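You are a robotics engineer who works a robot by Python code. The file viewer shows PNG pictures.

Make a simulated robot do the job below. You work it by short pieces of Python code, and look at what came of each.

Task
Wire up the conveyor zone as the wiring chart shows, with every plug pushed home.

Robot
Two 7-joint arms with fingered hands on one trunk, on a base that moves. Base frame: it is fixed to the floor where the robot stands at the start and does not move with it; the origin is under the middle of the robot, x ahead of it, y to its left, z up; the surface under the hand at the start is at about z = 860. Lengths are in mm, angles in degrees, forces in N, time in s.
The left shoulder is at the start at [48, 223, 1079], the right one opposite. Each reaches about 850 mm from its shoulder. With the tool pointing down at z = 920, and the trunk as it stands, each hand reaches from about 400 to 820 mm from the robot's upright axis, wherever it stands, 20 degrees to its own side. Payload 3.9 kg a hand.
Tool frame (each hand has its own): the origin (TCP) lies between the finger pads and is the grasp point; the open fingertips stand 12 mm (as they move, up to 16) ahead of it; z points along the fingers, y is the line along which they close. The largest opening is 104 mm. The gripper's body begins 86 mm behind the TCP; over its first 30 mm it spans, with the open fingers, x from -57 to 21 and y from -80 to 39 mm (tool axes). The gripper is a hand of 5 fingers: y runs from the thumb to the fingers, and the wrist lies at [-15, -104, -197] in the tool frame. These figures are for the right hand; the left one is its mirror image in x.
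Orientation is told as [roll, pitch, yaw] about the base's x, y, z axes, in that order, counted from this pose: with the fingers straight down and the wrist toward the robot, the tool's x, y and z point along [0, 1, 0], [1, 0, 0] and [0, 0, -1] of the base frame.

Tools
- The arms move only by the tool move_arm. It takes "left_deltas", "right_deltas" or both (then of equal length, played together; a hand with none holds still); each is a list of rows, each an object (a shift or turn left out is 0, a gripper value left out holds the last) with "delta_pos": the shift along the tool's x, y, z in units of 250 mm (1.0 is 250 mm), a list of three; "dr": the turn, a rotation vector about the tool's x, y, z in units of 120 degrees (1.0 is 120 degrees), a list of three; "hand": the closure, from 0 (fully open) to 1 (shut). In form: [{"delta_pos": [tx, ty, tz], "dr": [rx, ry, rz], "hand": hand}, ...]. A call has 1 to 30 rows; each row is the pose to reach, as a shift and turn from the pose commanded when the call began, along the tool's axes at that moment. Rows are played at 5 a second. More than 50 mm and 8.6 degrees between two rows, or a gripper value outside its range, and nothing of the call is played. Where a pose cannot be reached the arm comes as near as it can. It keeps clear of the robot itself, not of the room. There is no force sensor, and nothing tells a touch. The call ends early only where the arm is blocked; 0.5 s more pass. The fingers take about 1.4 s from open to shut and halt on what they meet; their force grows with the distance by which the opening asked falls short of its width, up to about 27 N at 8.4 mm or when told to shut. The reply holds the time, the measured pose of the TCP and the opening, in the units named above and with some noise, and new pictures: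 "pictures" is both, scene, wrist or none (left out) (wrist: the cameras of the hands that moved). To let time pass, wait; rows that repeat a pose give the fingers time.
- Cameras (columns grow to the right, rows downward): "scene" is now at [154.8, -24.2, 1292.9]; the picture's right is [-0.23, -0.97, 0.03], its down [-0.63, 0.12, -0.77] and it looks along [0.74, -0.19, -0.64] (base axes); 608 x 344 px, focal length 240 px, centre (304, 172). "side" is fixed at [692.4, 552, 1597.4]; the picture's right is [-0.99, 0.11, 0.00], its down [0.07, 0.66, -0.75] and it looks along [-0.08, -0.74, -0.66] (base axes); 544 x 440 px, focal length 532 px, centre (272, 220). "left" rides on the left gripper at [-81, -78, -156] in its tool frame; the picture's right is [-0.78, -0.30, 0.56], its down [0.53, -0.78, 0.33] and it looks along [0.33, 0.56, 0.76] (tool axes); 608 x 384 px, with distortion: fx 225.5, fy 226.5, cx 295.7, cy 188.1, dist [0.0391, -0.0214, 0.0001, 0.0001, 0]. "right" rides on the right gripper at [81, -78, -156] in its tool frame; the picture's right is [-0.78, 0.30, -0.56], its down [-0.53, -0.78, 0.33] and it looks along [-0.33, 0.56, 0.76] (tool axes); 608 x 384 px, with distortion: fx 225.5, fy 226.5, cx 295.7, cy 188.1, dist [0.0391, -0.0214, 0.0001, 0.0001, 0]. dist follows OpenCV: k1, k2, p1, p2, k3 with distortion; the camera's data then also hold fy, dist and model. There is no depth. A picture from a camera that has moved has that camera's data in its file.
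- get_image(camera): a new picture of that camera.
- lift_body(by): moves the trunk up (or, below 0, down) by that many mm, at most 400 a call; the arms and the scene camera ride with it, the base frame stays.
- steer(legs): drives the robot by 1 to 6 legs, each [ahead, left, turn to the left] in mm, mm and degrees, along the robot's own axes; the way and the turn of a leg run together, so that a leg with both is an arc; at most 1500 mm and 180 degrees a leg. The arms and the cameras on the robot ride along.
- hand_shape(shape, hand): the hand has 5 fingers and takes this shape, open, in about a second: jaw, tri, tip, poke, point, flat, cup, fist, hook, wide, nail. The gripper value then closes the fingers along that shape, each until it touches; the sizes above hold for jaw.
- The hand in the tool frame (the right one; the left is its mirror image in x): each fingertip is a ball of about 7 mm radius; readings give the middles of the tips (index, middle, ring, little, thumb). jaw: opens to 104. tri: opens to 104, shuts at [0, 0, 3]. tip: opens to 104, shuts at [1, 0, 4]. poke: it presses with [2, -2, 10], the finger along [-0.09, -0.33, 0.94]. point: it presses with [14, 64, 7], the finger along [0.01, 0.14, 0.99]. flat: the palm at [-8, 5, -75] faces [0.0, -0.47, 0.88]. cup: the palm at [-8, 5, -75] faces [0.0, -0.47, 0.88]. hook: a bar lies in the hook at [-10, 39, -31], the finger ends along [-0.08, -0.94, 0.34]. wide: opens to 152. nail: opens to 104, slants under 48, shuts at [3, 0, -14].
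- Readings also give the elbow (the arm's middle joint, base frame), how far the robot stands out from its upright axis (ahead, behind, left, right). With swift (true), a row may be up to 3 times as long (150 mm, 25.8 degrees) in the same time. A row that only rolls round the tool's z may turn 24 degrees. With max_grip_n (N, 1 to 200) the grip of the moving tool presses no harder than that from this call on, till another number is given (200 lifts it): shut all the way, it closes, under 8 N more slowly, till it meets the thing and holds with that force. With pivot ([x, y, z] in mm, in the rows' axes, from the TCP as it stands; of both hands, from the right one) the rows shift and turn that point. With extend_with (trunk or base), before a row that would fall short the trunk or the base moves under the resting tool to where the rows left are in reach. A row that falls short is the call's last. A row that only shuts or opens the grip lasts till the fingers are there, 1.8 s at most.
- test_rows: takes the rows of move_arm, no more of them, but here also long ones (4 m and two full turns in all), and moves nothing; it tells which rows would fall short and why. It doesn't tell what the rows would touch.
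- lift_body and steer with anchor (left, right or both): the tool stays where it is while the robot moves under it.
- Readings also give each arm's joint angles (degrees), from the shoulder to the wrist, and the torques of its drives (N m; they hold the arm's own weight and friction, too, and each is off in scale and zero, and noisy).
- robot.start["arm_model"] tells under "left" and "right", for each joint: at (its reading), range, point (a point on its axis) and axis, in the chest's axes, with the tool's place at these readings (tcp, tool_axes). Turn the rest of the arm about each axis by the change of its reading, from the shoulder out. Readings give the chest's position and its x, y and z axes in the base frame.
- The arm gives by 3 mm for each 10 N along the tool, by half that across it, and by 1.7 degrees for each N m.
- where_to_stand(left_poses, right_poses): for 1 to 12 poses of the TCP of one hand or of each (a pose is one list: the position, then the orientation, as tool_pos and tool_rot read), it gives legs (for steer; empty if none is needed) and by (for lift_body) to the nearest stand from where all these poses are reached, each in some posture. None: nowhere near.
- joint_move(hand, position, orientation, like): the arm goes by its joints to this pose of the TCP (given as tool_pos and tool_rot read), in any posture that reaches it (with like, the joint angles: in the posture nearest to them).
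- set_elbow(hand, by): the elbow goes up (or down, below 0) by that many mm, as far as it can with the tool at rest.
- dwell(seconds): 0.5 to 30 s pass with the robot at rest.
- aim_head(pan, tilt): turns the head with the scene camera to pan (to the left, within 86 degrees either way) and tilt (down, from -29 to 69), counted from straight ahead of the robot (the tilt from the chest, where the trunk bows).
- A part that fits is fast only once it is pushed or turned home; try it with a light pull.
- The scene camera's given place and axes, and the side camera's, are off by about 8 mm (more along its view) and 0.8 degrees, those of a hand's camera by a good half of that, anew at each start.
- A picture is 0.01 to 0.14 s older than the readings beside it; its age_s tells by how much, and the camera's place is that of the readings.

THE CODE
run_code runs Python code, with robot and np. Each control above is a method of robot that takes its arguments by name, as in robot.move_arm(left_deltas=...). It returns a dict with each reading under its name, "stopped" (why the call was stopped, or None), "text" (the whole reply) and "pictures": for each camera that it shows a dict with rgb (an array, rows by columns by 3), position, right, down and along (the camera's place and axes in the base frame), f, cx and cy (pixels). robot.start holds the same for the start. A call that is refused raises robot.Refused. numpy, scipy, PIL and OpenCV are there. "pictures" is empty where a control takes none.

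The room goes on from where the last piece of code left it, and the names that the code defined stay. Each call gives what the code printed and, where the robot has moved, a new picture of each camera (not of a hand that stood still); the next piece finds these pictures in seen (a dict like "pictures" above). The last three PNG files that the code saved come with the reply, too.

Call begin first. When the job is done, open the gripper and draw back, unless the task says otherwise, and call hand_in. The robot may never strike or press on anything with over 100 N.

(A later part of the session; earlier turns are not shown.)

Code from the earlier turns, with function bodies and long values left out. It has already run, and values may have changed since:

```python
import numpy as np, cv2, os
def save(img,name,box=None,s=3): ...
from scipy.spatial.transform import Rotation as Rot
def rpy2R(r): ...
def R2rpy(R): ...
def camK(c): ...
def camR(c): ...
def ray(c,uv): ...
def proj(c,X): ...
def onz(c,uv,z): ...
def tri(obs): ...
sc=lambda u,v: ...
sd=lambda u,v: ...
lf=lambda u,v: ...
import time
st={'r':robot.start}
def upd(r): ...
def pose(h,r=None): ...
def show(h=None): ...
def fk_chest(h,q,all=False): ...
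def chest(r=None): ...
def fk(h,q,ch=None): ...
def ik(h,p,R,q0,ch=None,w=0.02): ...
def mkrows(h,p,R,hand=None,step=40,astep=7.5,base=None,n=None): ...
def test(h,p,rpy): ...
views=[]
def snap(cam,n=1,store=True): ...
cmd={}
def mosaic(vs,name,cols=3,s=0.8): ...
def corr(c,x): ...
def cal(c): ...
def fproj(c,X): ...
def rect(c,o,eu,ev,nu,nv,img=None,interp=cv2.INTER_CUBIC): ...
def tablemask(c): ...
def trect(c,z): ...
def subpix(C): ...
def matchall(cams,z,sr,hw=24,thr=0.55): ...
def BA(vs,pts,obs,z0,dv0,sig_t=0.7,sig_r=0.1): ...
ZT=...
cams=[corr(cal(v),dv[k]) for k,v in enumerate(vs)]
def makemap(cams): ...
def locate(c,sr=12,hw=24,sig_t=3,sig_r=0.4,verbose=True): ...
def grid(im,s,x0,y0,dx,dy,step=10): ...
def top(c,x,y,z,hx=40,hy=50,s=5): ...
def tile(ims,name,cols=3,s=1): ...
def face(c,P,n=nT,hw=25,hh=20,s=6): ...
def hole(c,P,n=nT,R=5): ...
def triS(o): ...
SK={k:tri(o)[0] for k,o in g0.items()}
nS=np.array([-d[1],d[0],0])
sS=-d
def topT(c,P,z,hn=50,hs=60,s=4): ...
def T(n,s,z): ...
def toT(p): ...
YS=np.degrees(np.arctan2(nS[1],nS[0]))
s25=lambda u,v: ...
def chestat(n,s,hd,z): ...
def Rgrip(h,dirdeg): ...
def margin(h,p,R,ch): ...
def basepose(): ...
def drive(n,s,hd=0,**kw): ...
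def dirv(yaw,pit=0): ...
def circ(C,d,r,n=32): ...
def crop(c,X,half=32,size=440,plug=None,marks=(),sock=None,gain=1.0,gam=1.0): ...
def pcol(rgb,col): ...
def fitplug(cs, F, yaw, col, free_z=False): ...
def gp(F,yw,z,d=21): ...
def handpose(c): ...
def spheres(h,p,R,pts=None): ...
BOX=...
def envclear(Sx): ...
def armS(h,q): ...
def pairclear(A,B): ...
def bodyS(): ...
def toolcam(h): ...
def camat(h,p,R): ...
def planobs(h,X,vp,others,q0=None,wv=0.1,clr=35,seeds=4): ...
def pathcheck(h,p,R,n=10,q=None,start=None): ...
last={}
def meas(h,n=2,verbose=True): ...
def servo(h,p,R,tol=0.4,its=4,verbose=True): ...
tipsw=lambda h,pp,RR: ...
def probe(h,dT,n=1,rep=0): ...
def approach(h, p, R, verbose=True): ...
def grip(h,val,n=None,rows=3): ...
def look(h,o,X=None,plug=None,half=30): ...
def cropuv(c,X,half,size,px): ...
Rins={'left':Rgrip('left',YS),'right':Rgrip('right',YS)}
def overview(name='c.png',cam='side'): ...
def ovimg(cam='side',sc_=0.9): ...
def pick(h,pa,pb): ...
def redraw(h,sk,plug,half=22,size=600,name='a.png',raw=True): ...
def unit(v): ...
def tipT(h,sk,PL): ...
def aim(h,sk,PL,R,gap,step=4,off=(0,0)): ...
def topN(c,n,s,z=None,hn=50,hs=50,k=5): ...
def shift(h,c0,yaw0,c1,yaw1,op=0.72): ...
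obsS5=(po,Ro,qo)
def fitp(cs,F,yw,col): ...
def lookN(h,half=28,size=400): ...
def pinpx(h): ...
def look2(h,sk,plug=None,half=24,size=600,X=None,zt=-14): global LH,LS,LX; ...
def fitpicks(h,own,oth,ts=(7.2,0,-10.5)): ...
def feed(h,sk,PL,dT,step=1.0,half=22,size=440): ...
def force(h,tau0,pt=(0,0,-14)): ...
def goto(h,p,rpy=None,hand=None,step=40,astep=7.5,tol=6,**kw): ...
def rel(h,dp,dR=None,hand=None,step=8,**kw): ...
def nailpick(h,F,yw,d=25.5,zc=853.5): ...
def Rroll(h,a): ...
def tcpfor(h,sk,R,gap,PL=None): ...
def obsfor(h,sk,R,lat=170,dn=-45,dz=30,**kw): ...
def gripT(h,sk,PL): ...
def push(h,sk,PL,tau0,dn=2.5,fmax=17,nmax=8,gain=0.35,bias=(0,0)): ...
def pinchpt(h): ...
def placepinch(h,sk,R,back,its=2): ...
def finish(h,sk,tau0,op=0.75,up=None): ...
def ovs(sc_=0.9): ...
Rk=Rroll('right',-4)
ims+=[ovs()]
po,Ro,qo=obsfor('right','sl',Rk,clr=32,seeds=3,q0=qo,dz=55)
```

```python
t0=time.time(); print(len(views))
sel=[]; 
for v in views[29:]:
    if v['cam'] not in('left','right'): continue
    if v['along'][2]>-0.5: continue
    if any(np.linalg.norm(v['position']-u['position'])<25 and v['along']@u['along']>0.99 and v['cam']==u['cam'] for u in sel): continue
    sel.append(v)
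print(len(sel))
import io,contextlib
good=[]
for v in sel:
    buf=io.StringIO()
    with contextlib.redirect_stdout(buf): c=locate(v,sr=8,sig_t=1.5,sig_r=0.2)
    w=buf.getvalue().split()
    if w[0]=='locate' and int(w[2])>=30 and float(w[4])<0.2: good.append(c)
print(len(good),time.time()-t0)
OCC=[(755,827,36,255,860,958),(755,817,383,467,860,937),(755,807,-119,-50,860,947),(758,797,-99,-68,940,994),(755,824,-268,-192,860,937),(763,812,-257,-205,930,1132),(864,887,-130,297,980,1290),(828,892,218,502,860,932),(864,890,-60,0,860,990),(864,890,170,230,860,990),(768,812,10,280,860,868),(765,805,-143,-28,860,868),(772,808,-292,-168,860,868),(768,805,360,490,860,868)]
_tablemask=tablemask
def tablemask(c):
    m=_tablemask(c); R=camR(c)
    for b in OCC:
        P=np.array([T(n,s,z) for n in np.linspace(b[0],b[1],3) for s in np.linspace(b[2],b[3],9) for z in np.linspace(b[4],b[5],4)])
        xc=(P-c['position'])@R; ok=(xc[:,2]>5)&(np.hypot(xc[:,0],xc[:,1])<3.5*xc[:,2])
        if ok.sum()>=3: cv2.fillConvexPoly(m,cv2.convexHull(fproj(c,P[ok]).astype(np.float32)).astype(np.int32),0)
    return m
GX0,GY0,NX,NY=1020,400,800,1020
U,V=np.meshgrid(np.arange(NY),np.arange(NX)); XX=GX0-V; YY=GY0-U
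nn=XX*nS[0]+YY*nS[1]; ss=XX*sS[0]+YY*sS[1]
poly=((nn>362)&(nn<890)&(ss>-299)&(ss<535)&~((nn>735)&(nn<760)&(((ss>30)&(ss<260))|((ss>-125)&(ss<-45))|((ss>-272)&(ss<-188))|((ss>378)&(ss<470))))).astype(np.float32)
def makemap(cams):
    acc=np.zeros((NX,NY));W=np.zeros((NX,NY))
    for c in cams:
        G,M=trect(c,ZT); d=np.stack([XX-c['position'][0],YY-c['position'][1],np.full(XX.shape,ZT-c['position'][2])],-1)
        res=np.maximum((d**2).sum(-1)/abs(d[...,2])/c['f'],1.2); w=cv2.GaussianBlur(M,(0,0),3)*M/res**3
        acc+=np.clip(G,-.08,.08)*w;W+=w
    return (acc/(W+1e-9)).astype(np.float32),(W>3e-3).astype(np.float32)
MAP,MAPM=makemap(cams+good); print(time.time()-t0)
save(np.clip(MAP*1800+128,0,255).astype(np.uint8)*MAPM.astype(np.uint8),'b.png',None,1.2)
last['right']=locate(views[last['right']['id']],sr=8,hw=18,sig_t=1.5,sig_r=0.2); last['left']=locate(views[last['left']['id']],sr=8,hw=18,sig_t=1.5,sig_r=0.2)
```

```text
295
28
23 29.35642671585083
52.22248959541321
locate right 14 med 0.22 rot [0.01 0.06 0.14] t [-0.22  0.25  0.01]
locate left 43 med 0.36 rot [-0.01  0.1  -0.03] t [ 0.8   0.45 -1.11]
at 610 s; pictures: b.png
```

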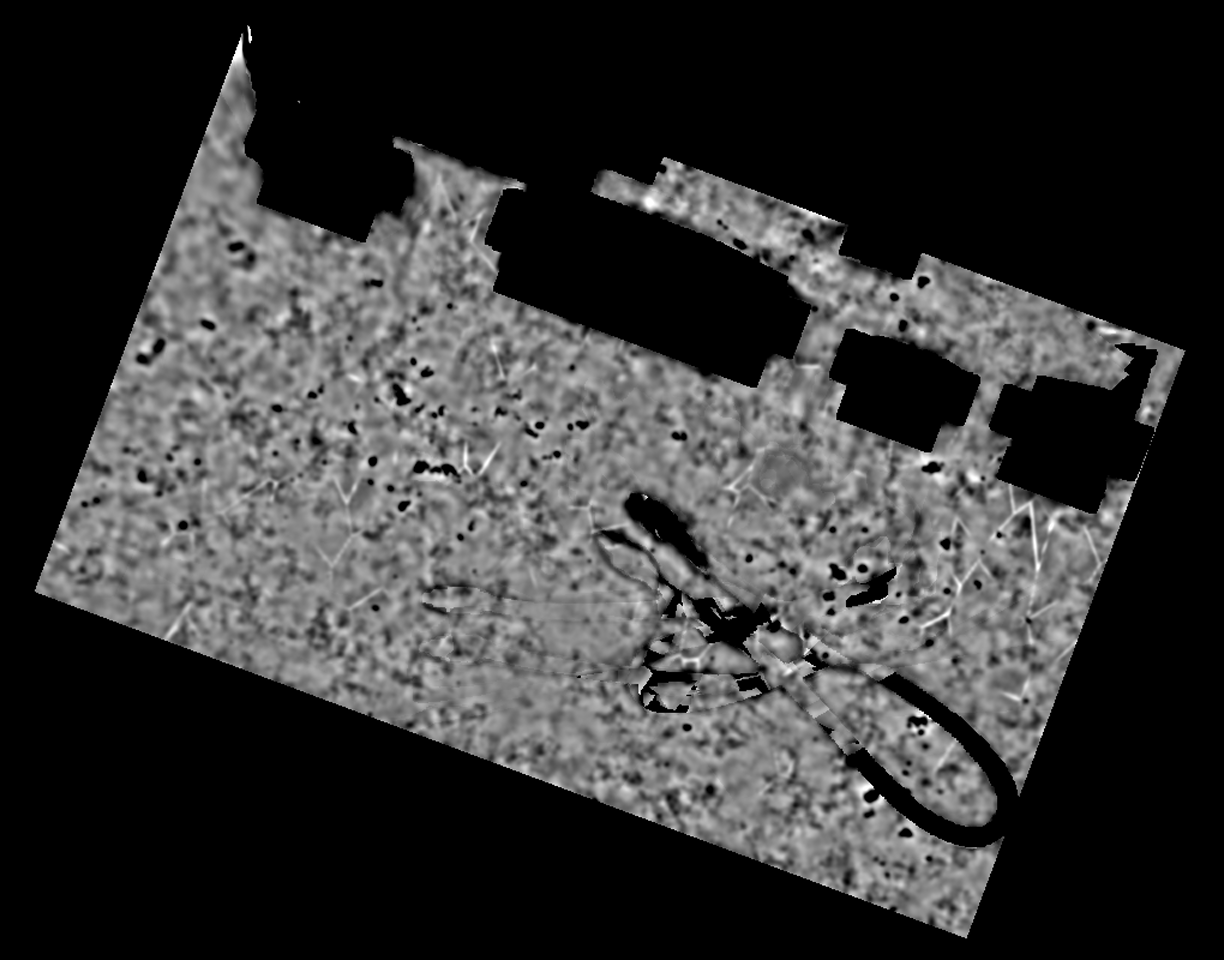

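```python
locate.__defaults__=(12,18,3,0.4,True)
PL=fitpicks('right',[(232,353),(318,310),(448,247)],[(198,276),(287,282),(418,290)])
t=tipT('right','sl',PL); print(t)
redraw('right','sl',PL,raw=False,size=440,name='b.png')
```

```text
F [ 24.55  -3.32 -17.01] d [0.99 0.08 0.07] res 1.34 dirT [ 0.99 -0.08 -0.07]
[-25.21   0.83   0.74]
at 610 s; pictures: b.png
```

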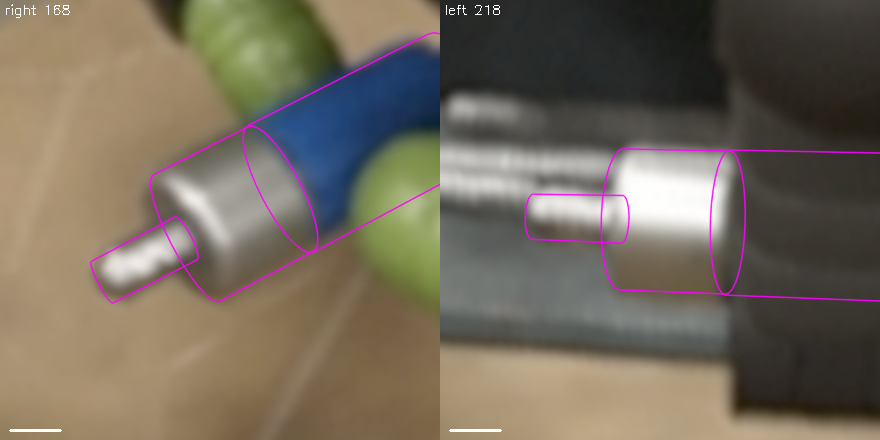

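```python
def turnabout(h,PL,rv):
    dR=Rot.from_rotvec(np.radians(rv)).as_matrix(); v=cmd[h][1]@(PL[0]+9.5*PL[1]); rel(h,v-dR@v,dR,astep=2)
turnabout('right',PL,np.array([0,0,2.5])-sS*2.5)
ims=feed('right','sl',PL,(14,-0.8,-0.7),step=3); tau0=np.array(st['r']['right_joint torques'])
print(toT(handpose(last['right'])[1]@PL[1]))
ims=look2('right','sl',plug=PL,half=24,size=600); tile(ims,'a.png',2)
```

```text
(14, -0.8, -0.7) tip-socket [-12.     2.49   0.23] cmd-true [-0.37 -0.61  1.02] w 6.8 rpy [   2.05   -3.87 -107.96]
[ 1.   -0.04 -0.02]
locate right 19 med 0.24 rot [0.11 0.14 0.02] t [-0.33  0.59 -0.66]
locate left 39 med 0.35 rot [ 0.01  0.08 -0.03] t [ 0.95  0.47 -0.92]
tcp-socket T [-45.22  -2.62 -17.18] rpy [   2.13   -3.74 -108.17] cmd-true [-0.35 -0.62  1.06]
at 615 s; pictures: scene, right, side, a.png
```

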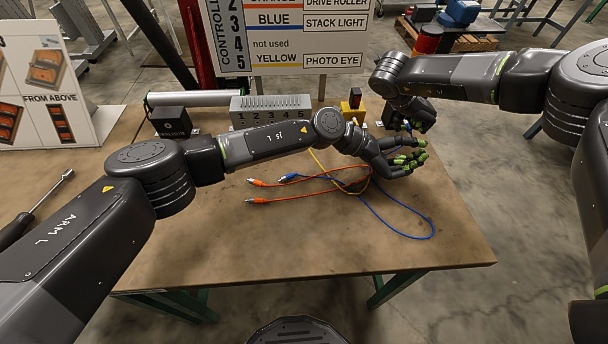

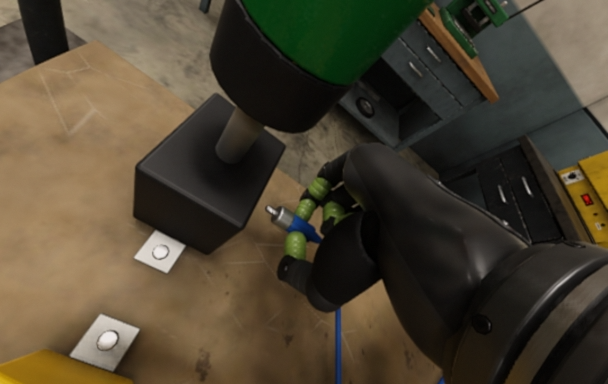

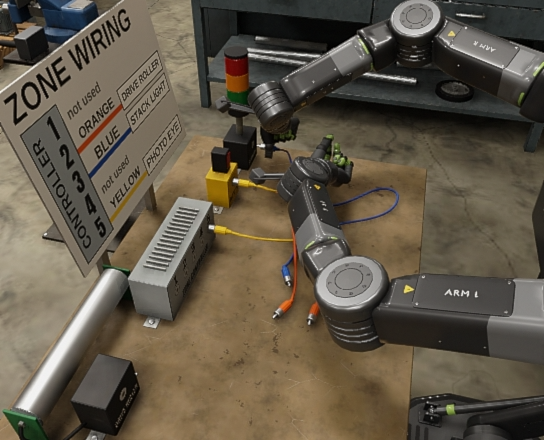

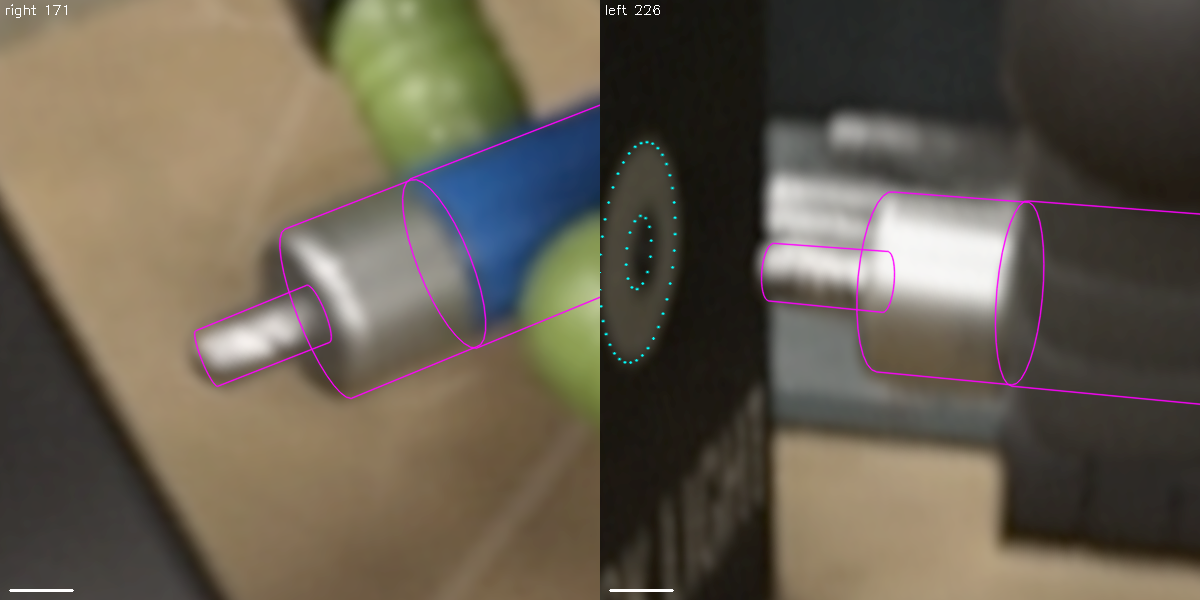

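```python
ims=feed('right','sl',PL,(8.5,-1.8,0),step=2); tile(ims,'a.png',2,1.3); print(force('right',tau0))
```

```text
(8.5, -1.8, 0) tip-socket [-3.24  1.42  1.98] cmd-true [-0.64 -1.48 -0.66] w 6.8 rpy [   2.16   -3.71 -108.13]
[0.09 0.07 0.02]
at 617 s; pictures: scene, right, side, a.png
```

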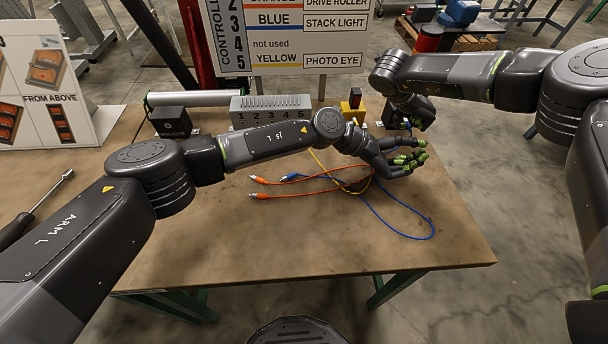

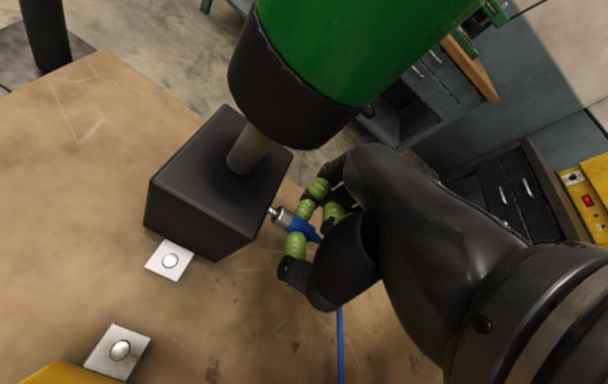

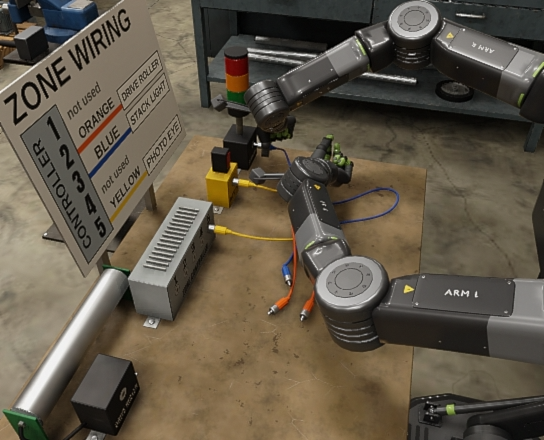

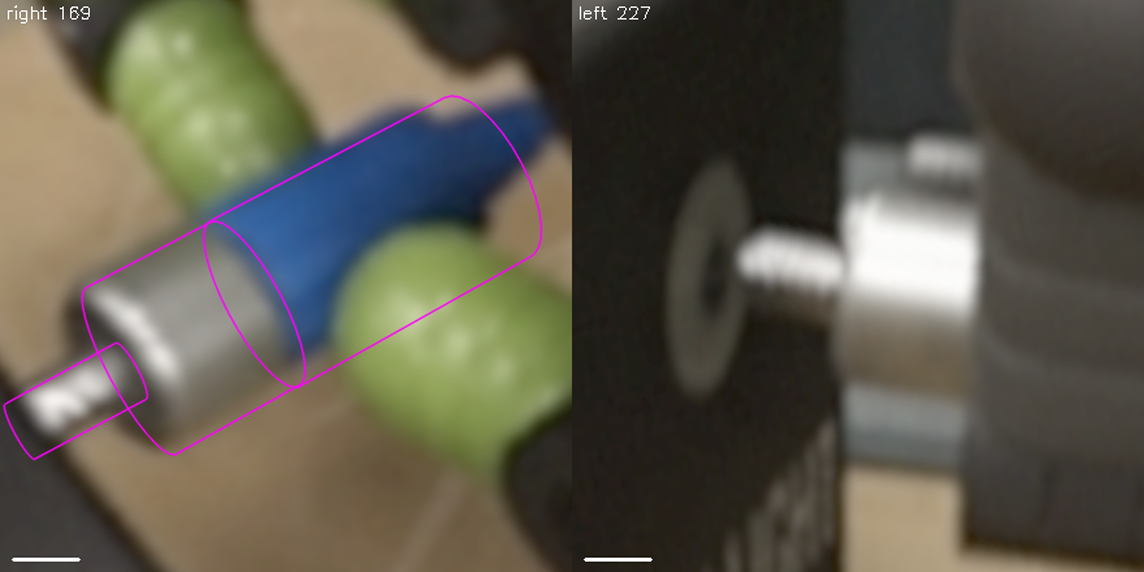

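```python
ims=feed('right','sl',PL,(2.5,-0.6,-0.9)); print(force('right',tau0))
ims+=feed('right','sl',PL,(4,0,0)); print(force('right',tau0),gripT('right','sl',PL))
tile(ims,'a.png',2,1.1)
```

```text
(2.5, -0.6, -0.9) tip-socket [-1.1  -0.24 -1.1 ] cmd-true [-0.31 -0.31  1.55] w 7.2 rpy [   2.21   -3.84 -108.02]
[ 0.65 -0.38 -0.14]
(4, 0, 0) tip-socket [ 1.04 -0.32  0.44] cmd-true [ 1.56 -0.34  0.02] w 7.3 rpy [   2.22   -3.75 -108.17]
[ 5.63  0.51 -0.75] [-31.41   1.18   1.15]
at 622 s; pictures: scene, right, side, a.png
```

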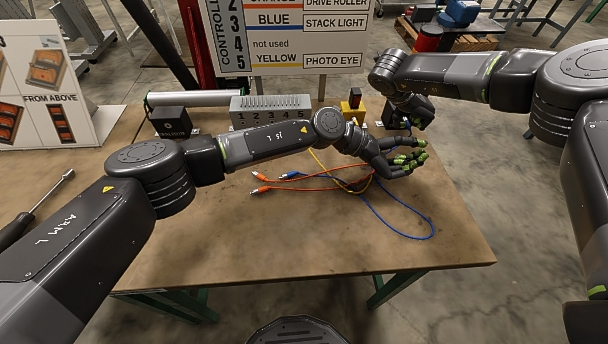

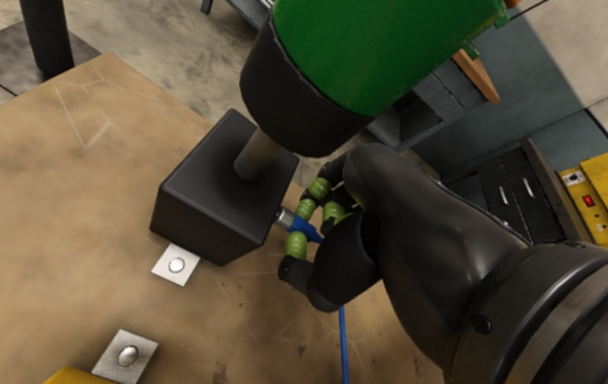

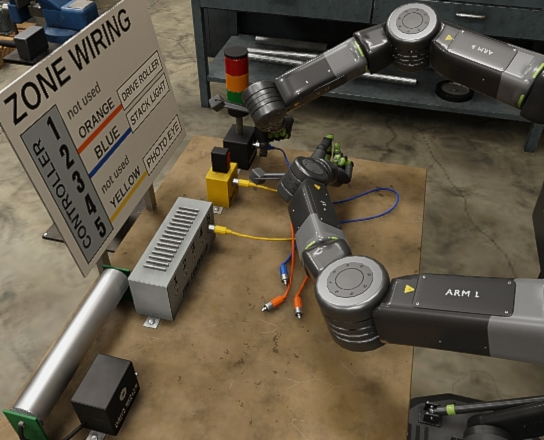

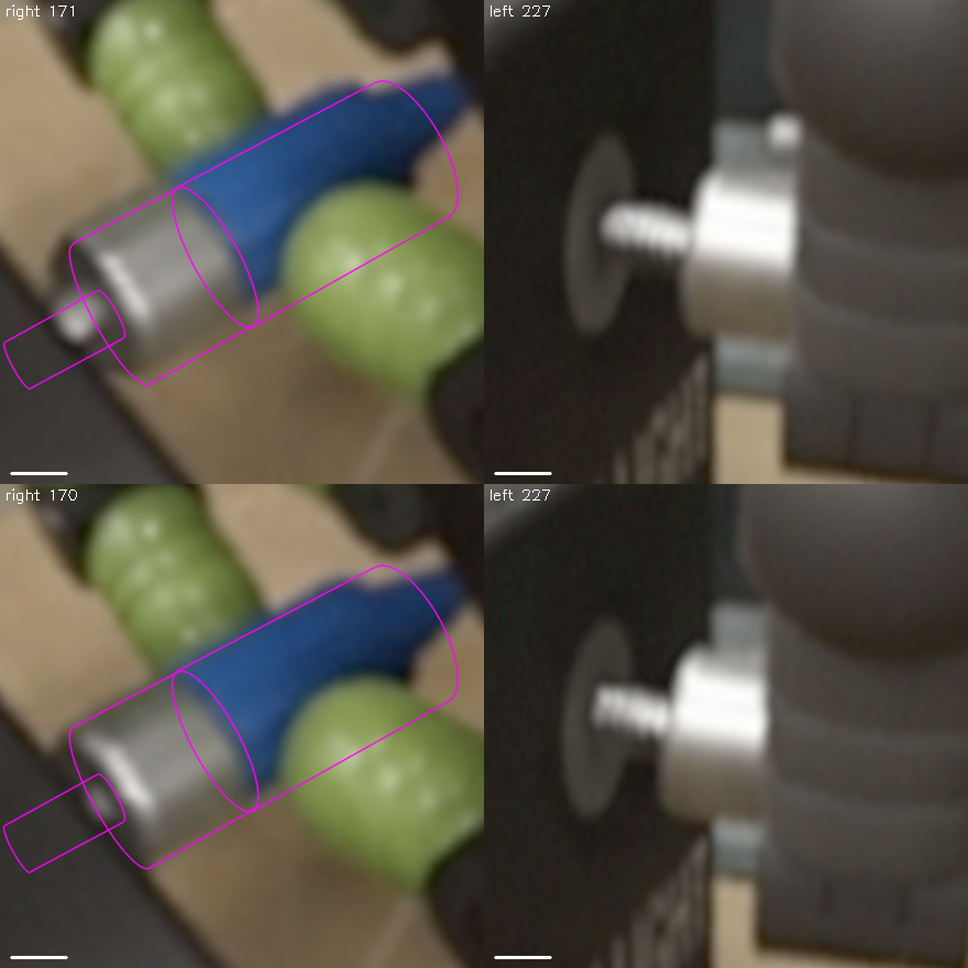

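```python
grip('right',1,18,2)
ims=push('right','sl',PL,tau0,nmax=5,fmax=15.5)
tile(ims,'a.png',3,1.1)
```

```text
right width 6.4 [[5.2, 9.7, -12.4], [-8.6, -2.0, -59.6], [1.7, -13.5, -15.8]]
(2.5, -0.64, 0.34) tip-socket [ 3.63 -2.1  -0.71] cmd-true [1.52 0.82 1.42] w 6.4 rpy [   2.07   -3.84 -108.16]
    F [12.7   0.76 -1.96] grip [-28.83  -0.6    0.08] [[5.2, 9.7, -12.4], [2.3, -12.9, -16.0]]
(2.5, -0.27, 0.69) tip-socket [ 2.45 -1.59  1.15] cmd-true [5.21 0.01 0.22] w 6.4 rpy [   2.02   -3.84 -108.21]
    F [18.12  0.99 -2.23] grip [-30.    -0.06   1.97] [[5.2, 9.7, -12.4], [1.3, -13.8, -16.8]]
at 625 s; pictures: scene, side, a.png
```

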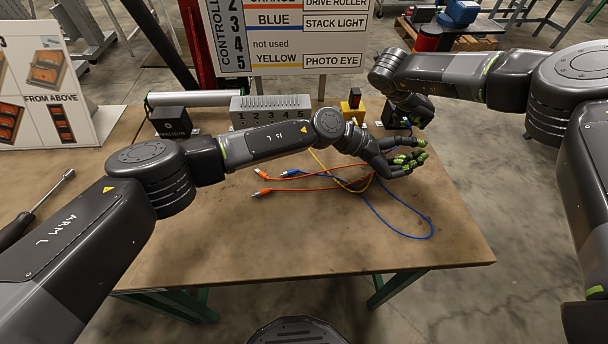

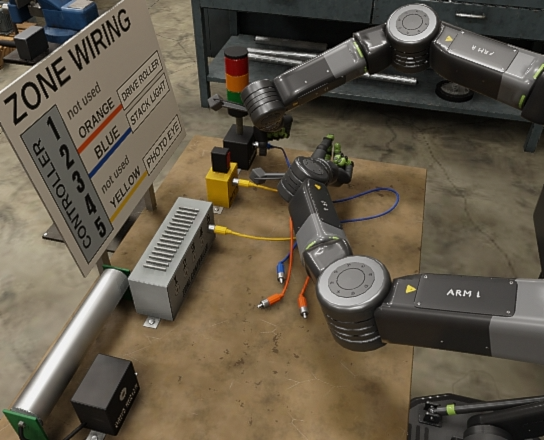

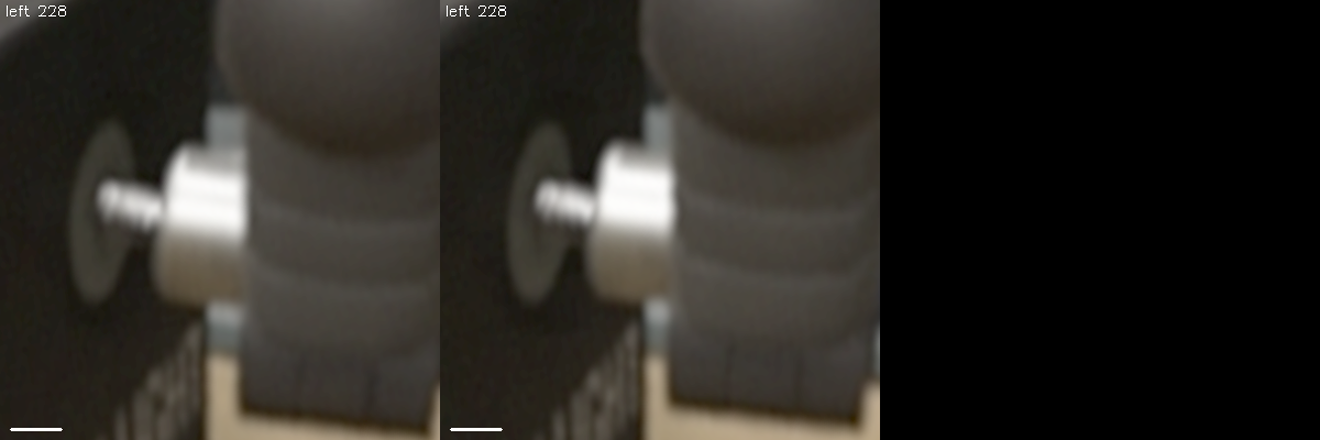

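```python
rel('right',T(-5,0,0),step=1.5)
ims=look2('right','sl',half=26,size=650,X=SK['sl']-nS*22); print(force('right',tau0),np.array(st['r']['right_fingertips'])[[0,4]].tolist())
ims+=[crop(c,LX,half=26,size=650,gam=0.7,plug=(SK['sl']-6.5*nS,nS)) for c in (last['right'],last['left'])]
tile(ims,'a.png',2)
```

```text
locate right 17 med 0.31 rot [ 0.06  0.04 -0.01] t [-0.12  0.49 -0.54]
locate left 45 med 0.25 rot [-0.13 -0.05  0.17] t [ 0.59  1.96 -0.95]
tcp-socket T [-31.1   -6.07 -17.38] rpy [   2.24   -3.86 -108.11] cmd-true [ 0.53 -0.48  1.38]
[ 5.59 -0.27 -0.32] [[5.2, 9.7, -12.4], [3.1, -13.6, -15.9]]
at 627 s; pictures: scene, side, a.png
```

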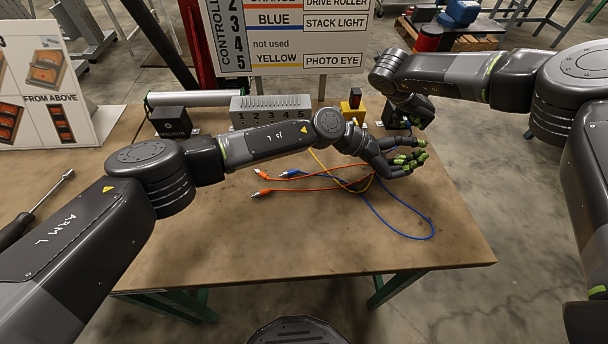

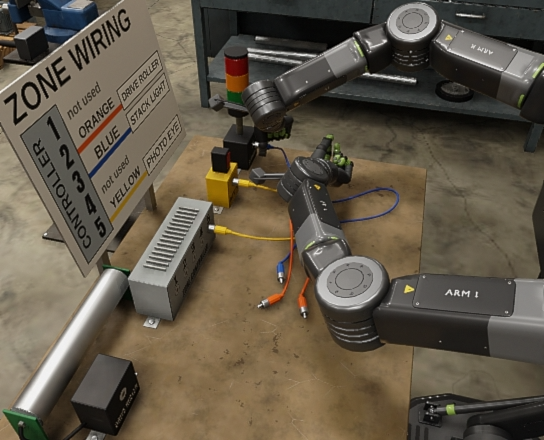

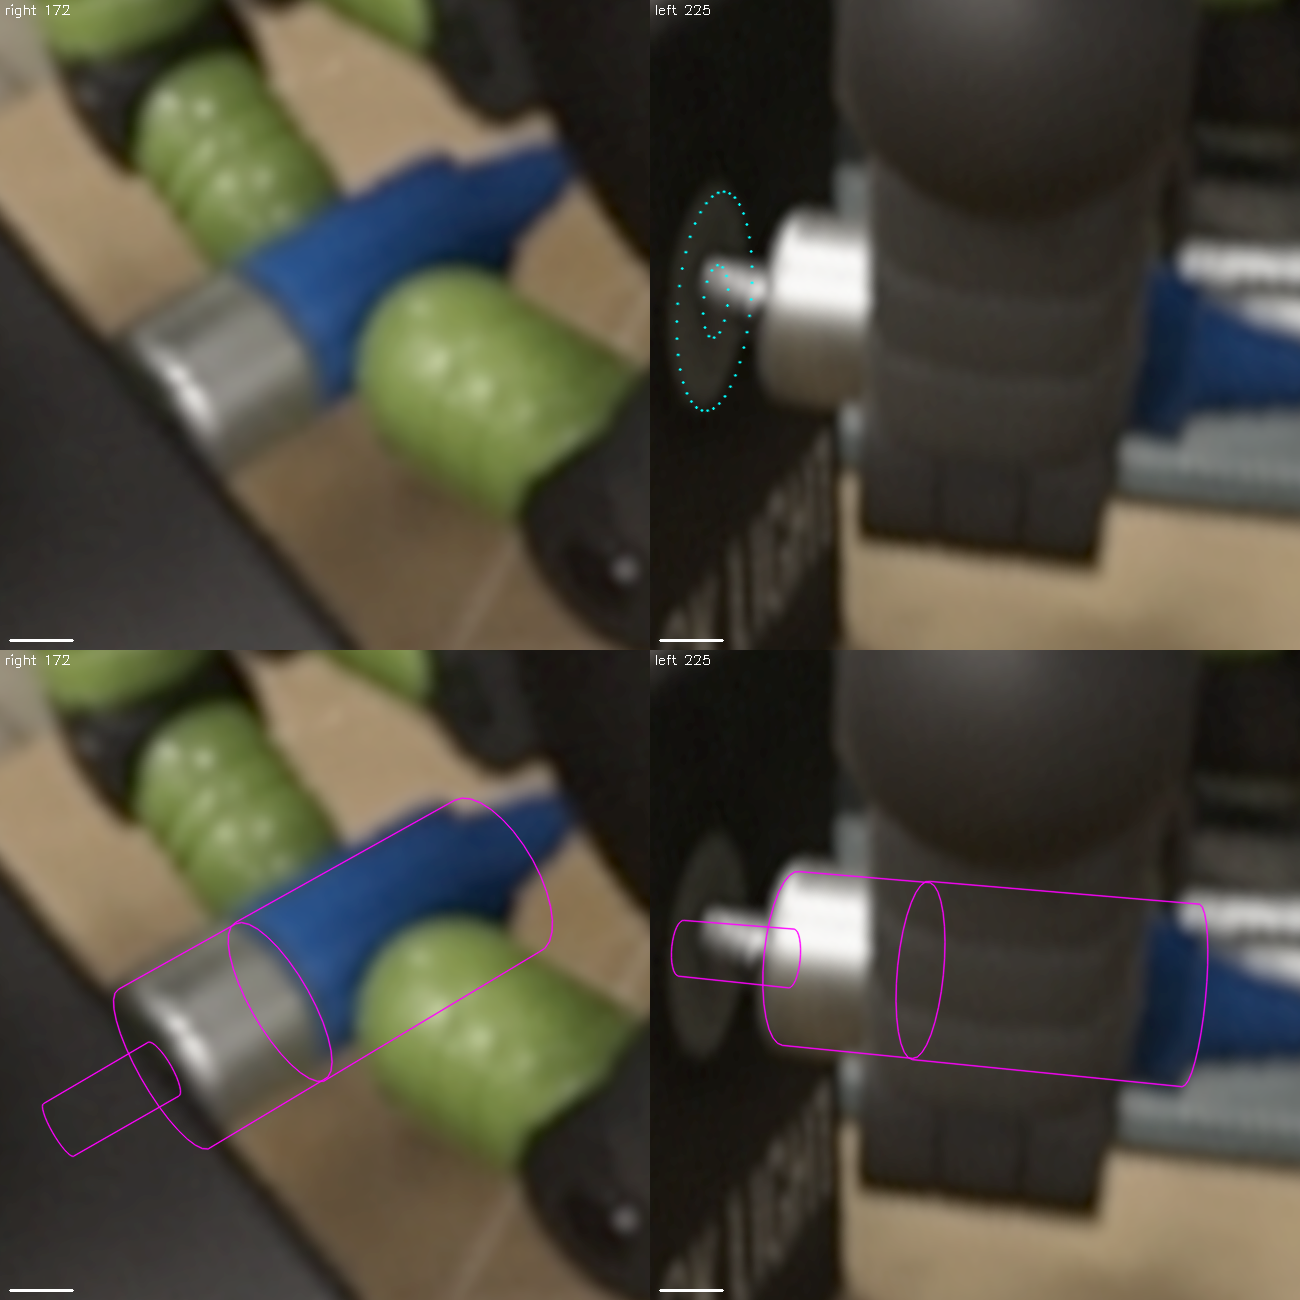

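```python
def wiggle(h,sk,PL,tau0,dn,r=1.8,turns=2,n=24,lat=(0,0)):
    b=cmd[h]; rows=[]
    for i in range(1,n+1):
        u=i/n; a=2*np.pi*turns*u; rr=r*min(1,4*u,4*(1-u))
        dp=T(dn*min(1,u*1.5),lat[0]*u+rr*np.cos(a),lat[1]*u+rr*np.sin(a)); rows.append({'delta_pos':list(b[1].T@dp/250)})
    upd(robot.move_arm(**{h+'_deltas':rows})); cmd[h]=(b[0]+T(dn,*lat),b[1])
    ims=feed(h,sk,PL,(0,0,0),size=400); print('    F',force(h,tau0),np.array(st['r'][h+'_fingertips'])[[0,4]].tolist()); return ims
def turnpinch(h,deg):
    dR=Rot.from_rotvec(cmd[h][1][:,2]*np.radians(deg)*(1 if h=='right' else -1)).as_matrix(); v=cmd[h][1]@pinchpt(h); rel(h,v-dR@v,dR,astep=1.5)
turnpinch('right',7); print(force('right',tau0),envclear(armS('right',st['r']['right_joint angles'])).round(0)[:12])
ims=wiggle('right','sl',PL,tau0,3,lat=(0.3,0.7)); ims+=wiggle('right','sl',PL,tau0,2)
tile(ims,'a.png',2,1.2)
```

```text
[ 2.36 -3.21  0.28] [ 3. 13. 13. 30. 17. 19. 26. 39. 54. 28. 37. 59.]
(0, 0, 0) tip-socket [ 2.11 -5.6   0.35] cmd-true [3.66 0.55 2.17] w 6.9 rpy [   2.81   -3.53 -115.1 ]
    F [13.44 -0.98 -1.17] [[8.2, 9.3, -13.8], [3.2, -13.0, -15.1]]
(0, 0, 0) tip-socket [ 4.91 -2.58  2.25] cmd-true [ 2.82 -2.33  0.36] w 6.6 rpy [   2.95   -3.39 -114.81]
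    F [11.34 -3.64 -1.97] [[4.3, 8.8, -14.4], [1.7, -13.9, -14.5]]
at 639 s; pictures: scene, right, side, a.png
```

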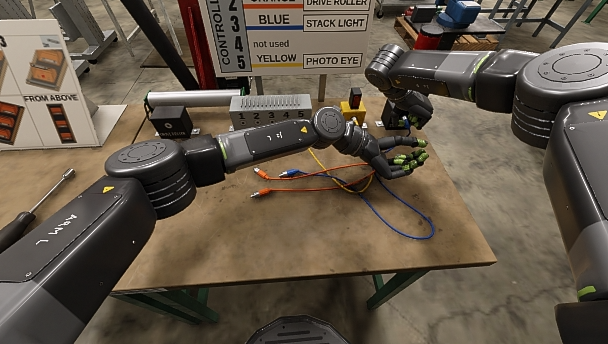

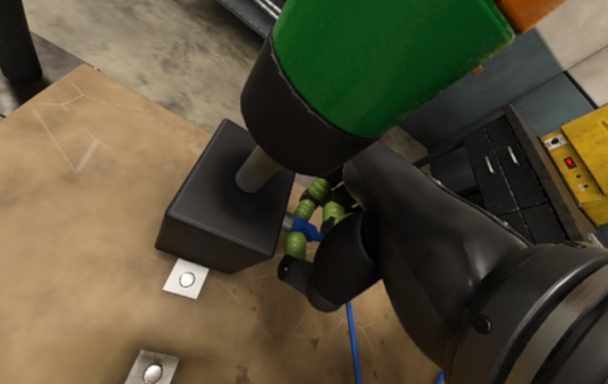

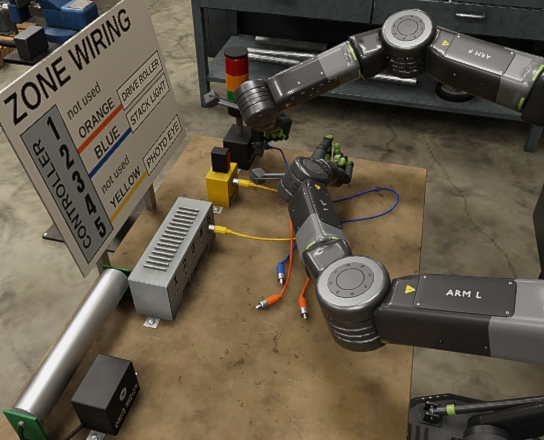

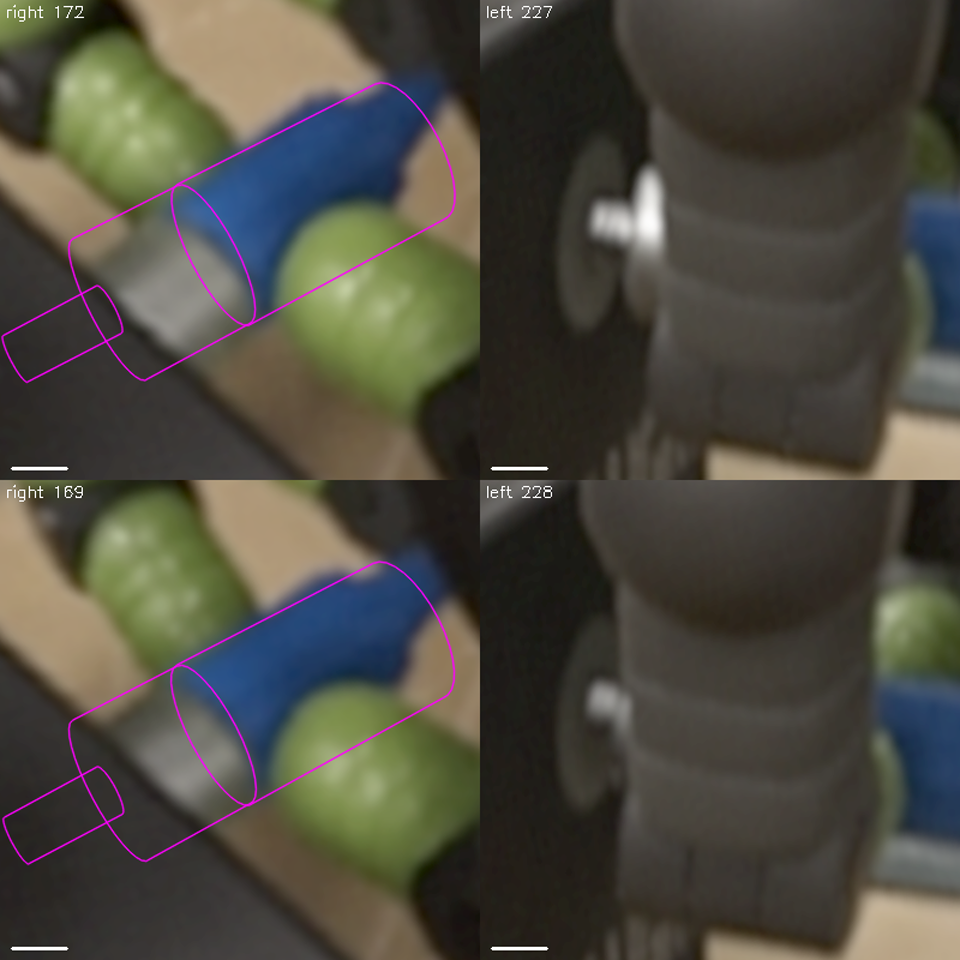

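```python
ims=wiggle('right','sl',PL,tau0,2.5,r=1.5,lat=(0.9,0.5)); f_=force('right',tau0)
ims+=wiggle('right','sl',PL,tau0,2.0 if f_[0]<15 else 0.5,r=1.5,lat=tuple(np.clip(-0.25*f_[1:],-1,1)))
tile(ims,'a.png',2,1.2)
```

```text
(0, 0, 0) tip-socket [ 7.72 -2.16  2.22] cmd-true [ 2.48 -1.92  0.93] w 6.6 rpy [   3.03   -3.45 -114.98]
    F [11.88 -2.25 -1.82] [[4.3, 8.8, -14.4], [2.4, -13.9, -14.7]]
(0, 0, 0) tip-socket [ 8.51 -3.58  3.82] cmd-true [ 3.71  0.14 -0.26] w 6.6 rpy [   2.96   -3.58 -114.9 ]
    F [15.61 -1.37 -2.88] [[4.2, 9.3, -13.6], [3.2, -12.9, -15.0]]
at 651 s; pictures: scene, right, side, a.png
```

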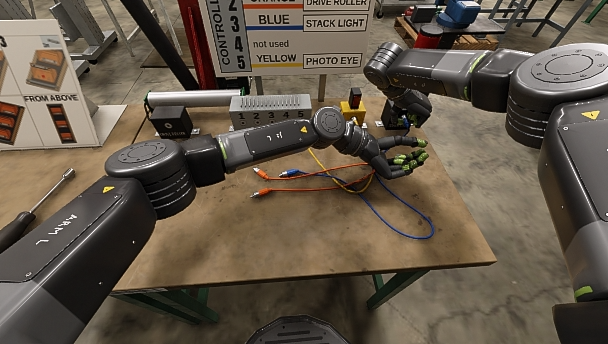

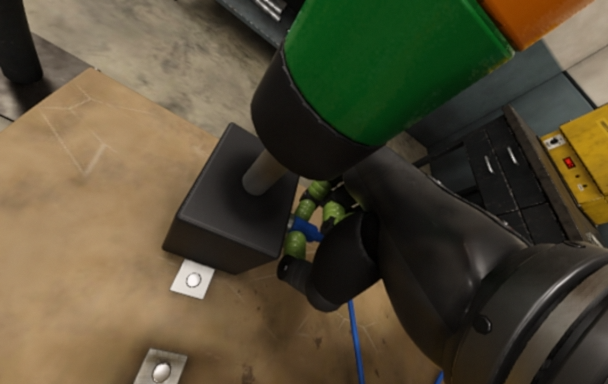

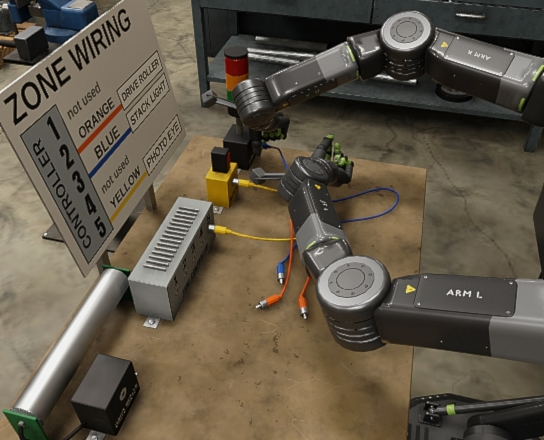

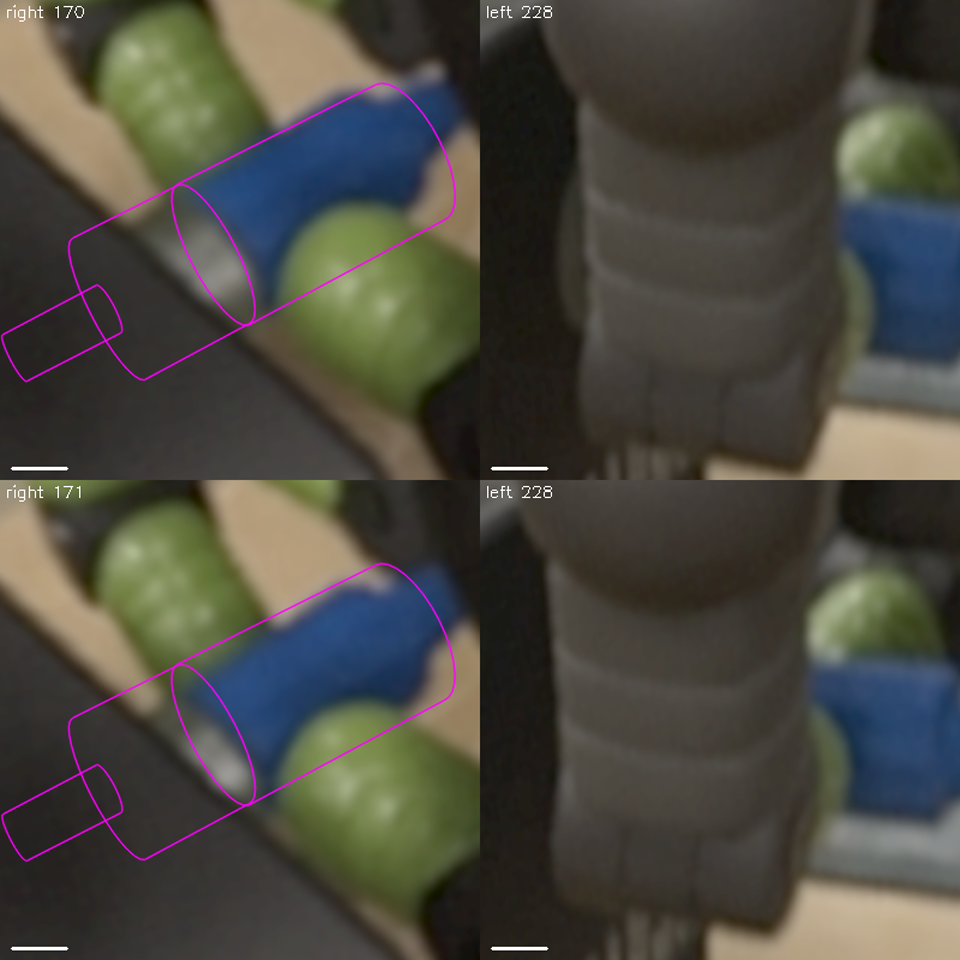

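```python
def homechk(h,sk,name='a.png'):
    o='left' if h=='right' else 'right'
    tile([crop(c,SK[sk]-nS*22,half=26,size=600,gam=0.7,plug=(SK[sk],nS)) for c in (last[h],last[o])],name,2)
homechk('right','sl')
```

```text
at 651 s; pictures: a.png
```

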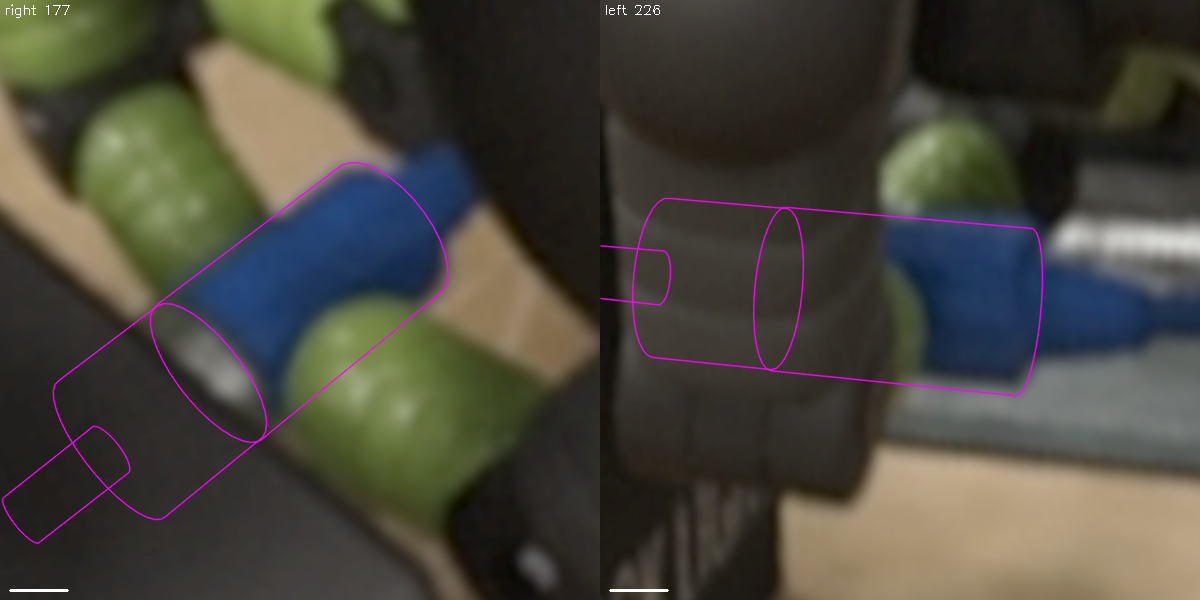

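```python
feed('right','sl',PL,(1.2,0,-1.5)); print(force('right',tau0)); homechk('right','sl','b.png')
finish('right','sl',tau0)
```

```text
(1.2, 0, -1.5) tip-socket [ 8.79 -3.88  3.41] cmd-true [ 4.59  0.47 -1.26] w 6.5 rpy [   3.11   -3.52 -114.83]
[18.87 -3.16 -6.23]
pull [-3.5  -3.46 -0.64]
right width 26.0 [[2.3, 20.5, -12.9], [-9.4, -4.2, -46.7], [2.1, -22.2, -15.3]]
locate right 25 med 0.27 rot [0.25 0.07 0.03] t [ 0.05 -0.66 -0.26]
locate left 45 med 0.26 rot [-0.14 -0.05 -0.01] t [ 0.85  2.13 -0.65]
at 660 s; pictures: scene, right, side, b.png, a.png
```

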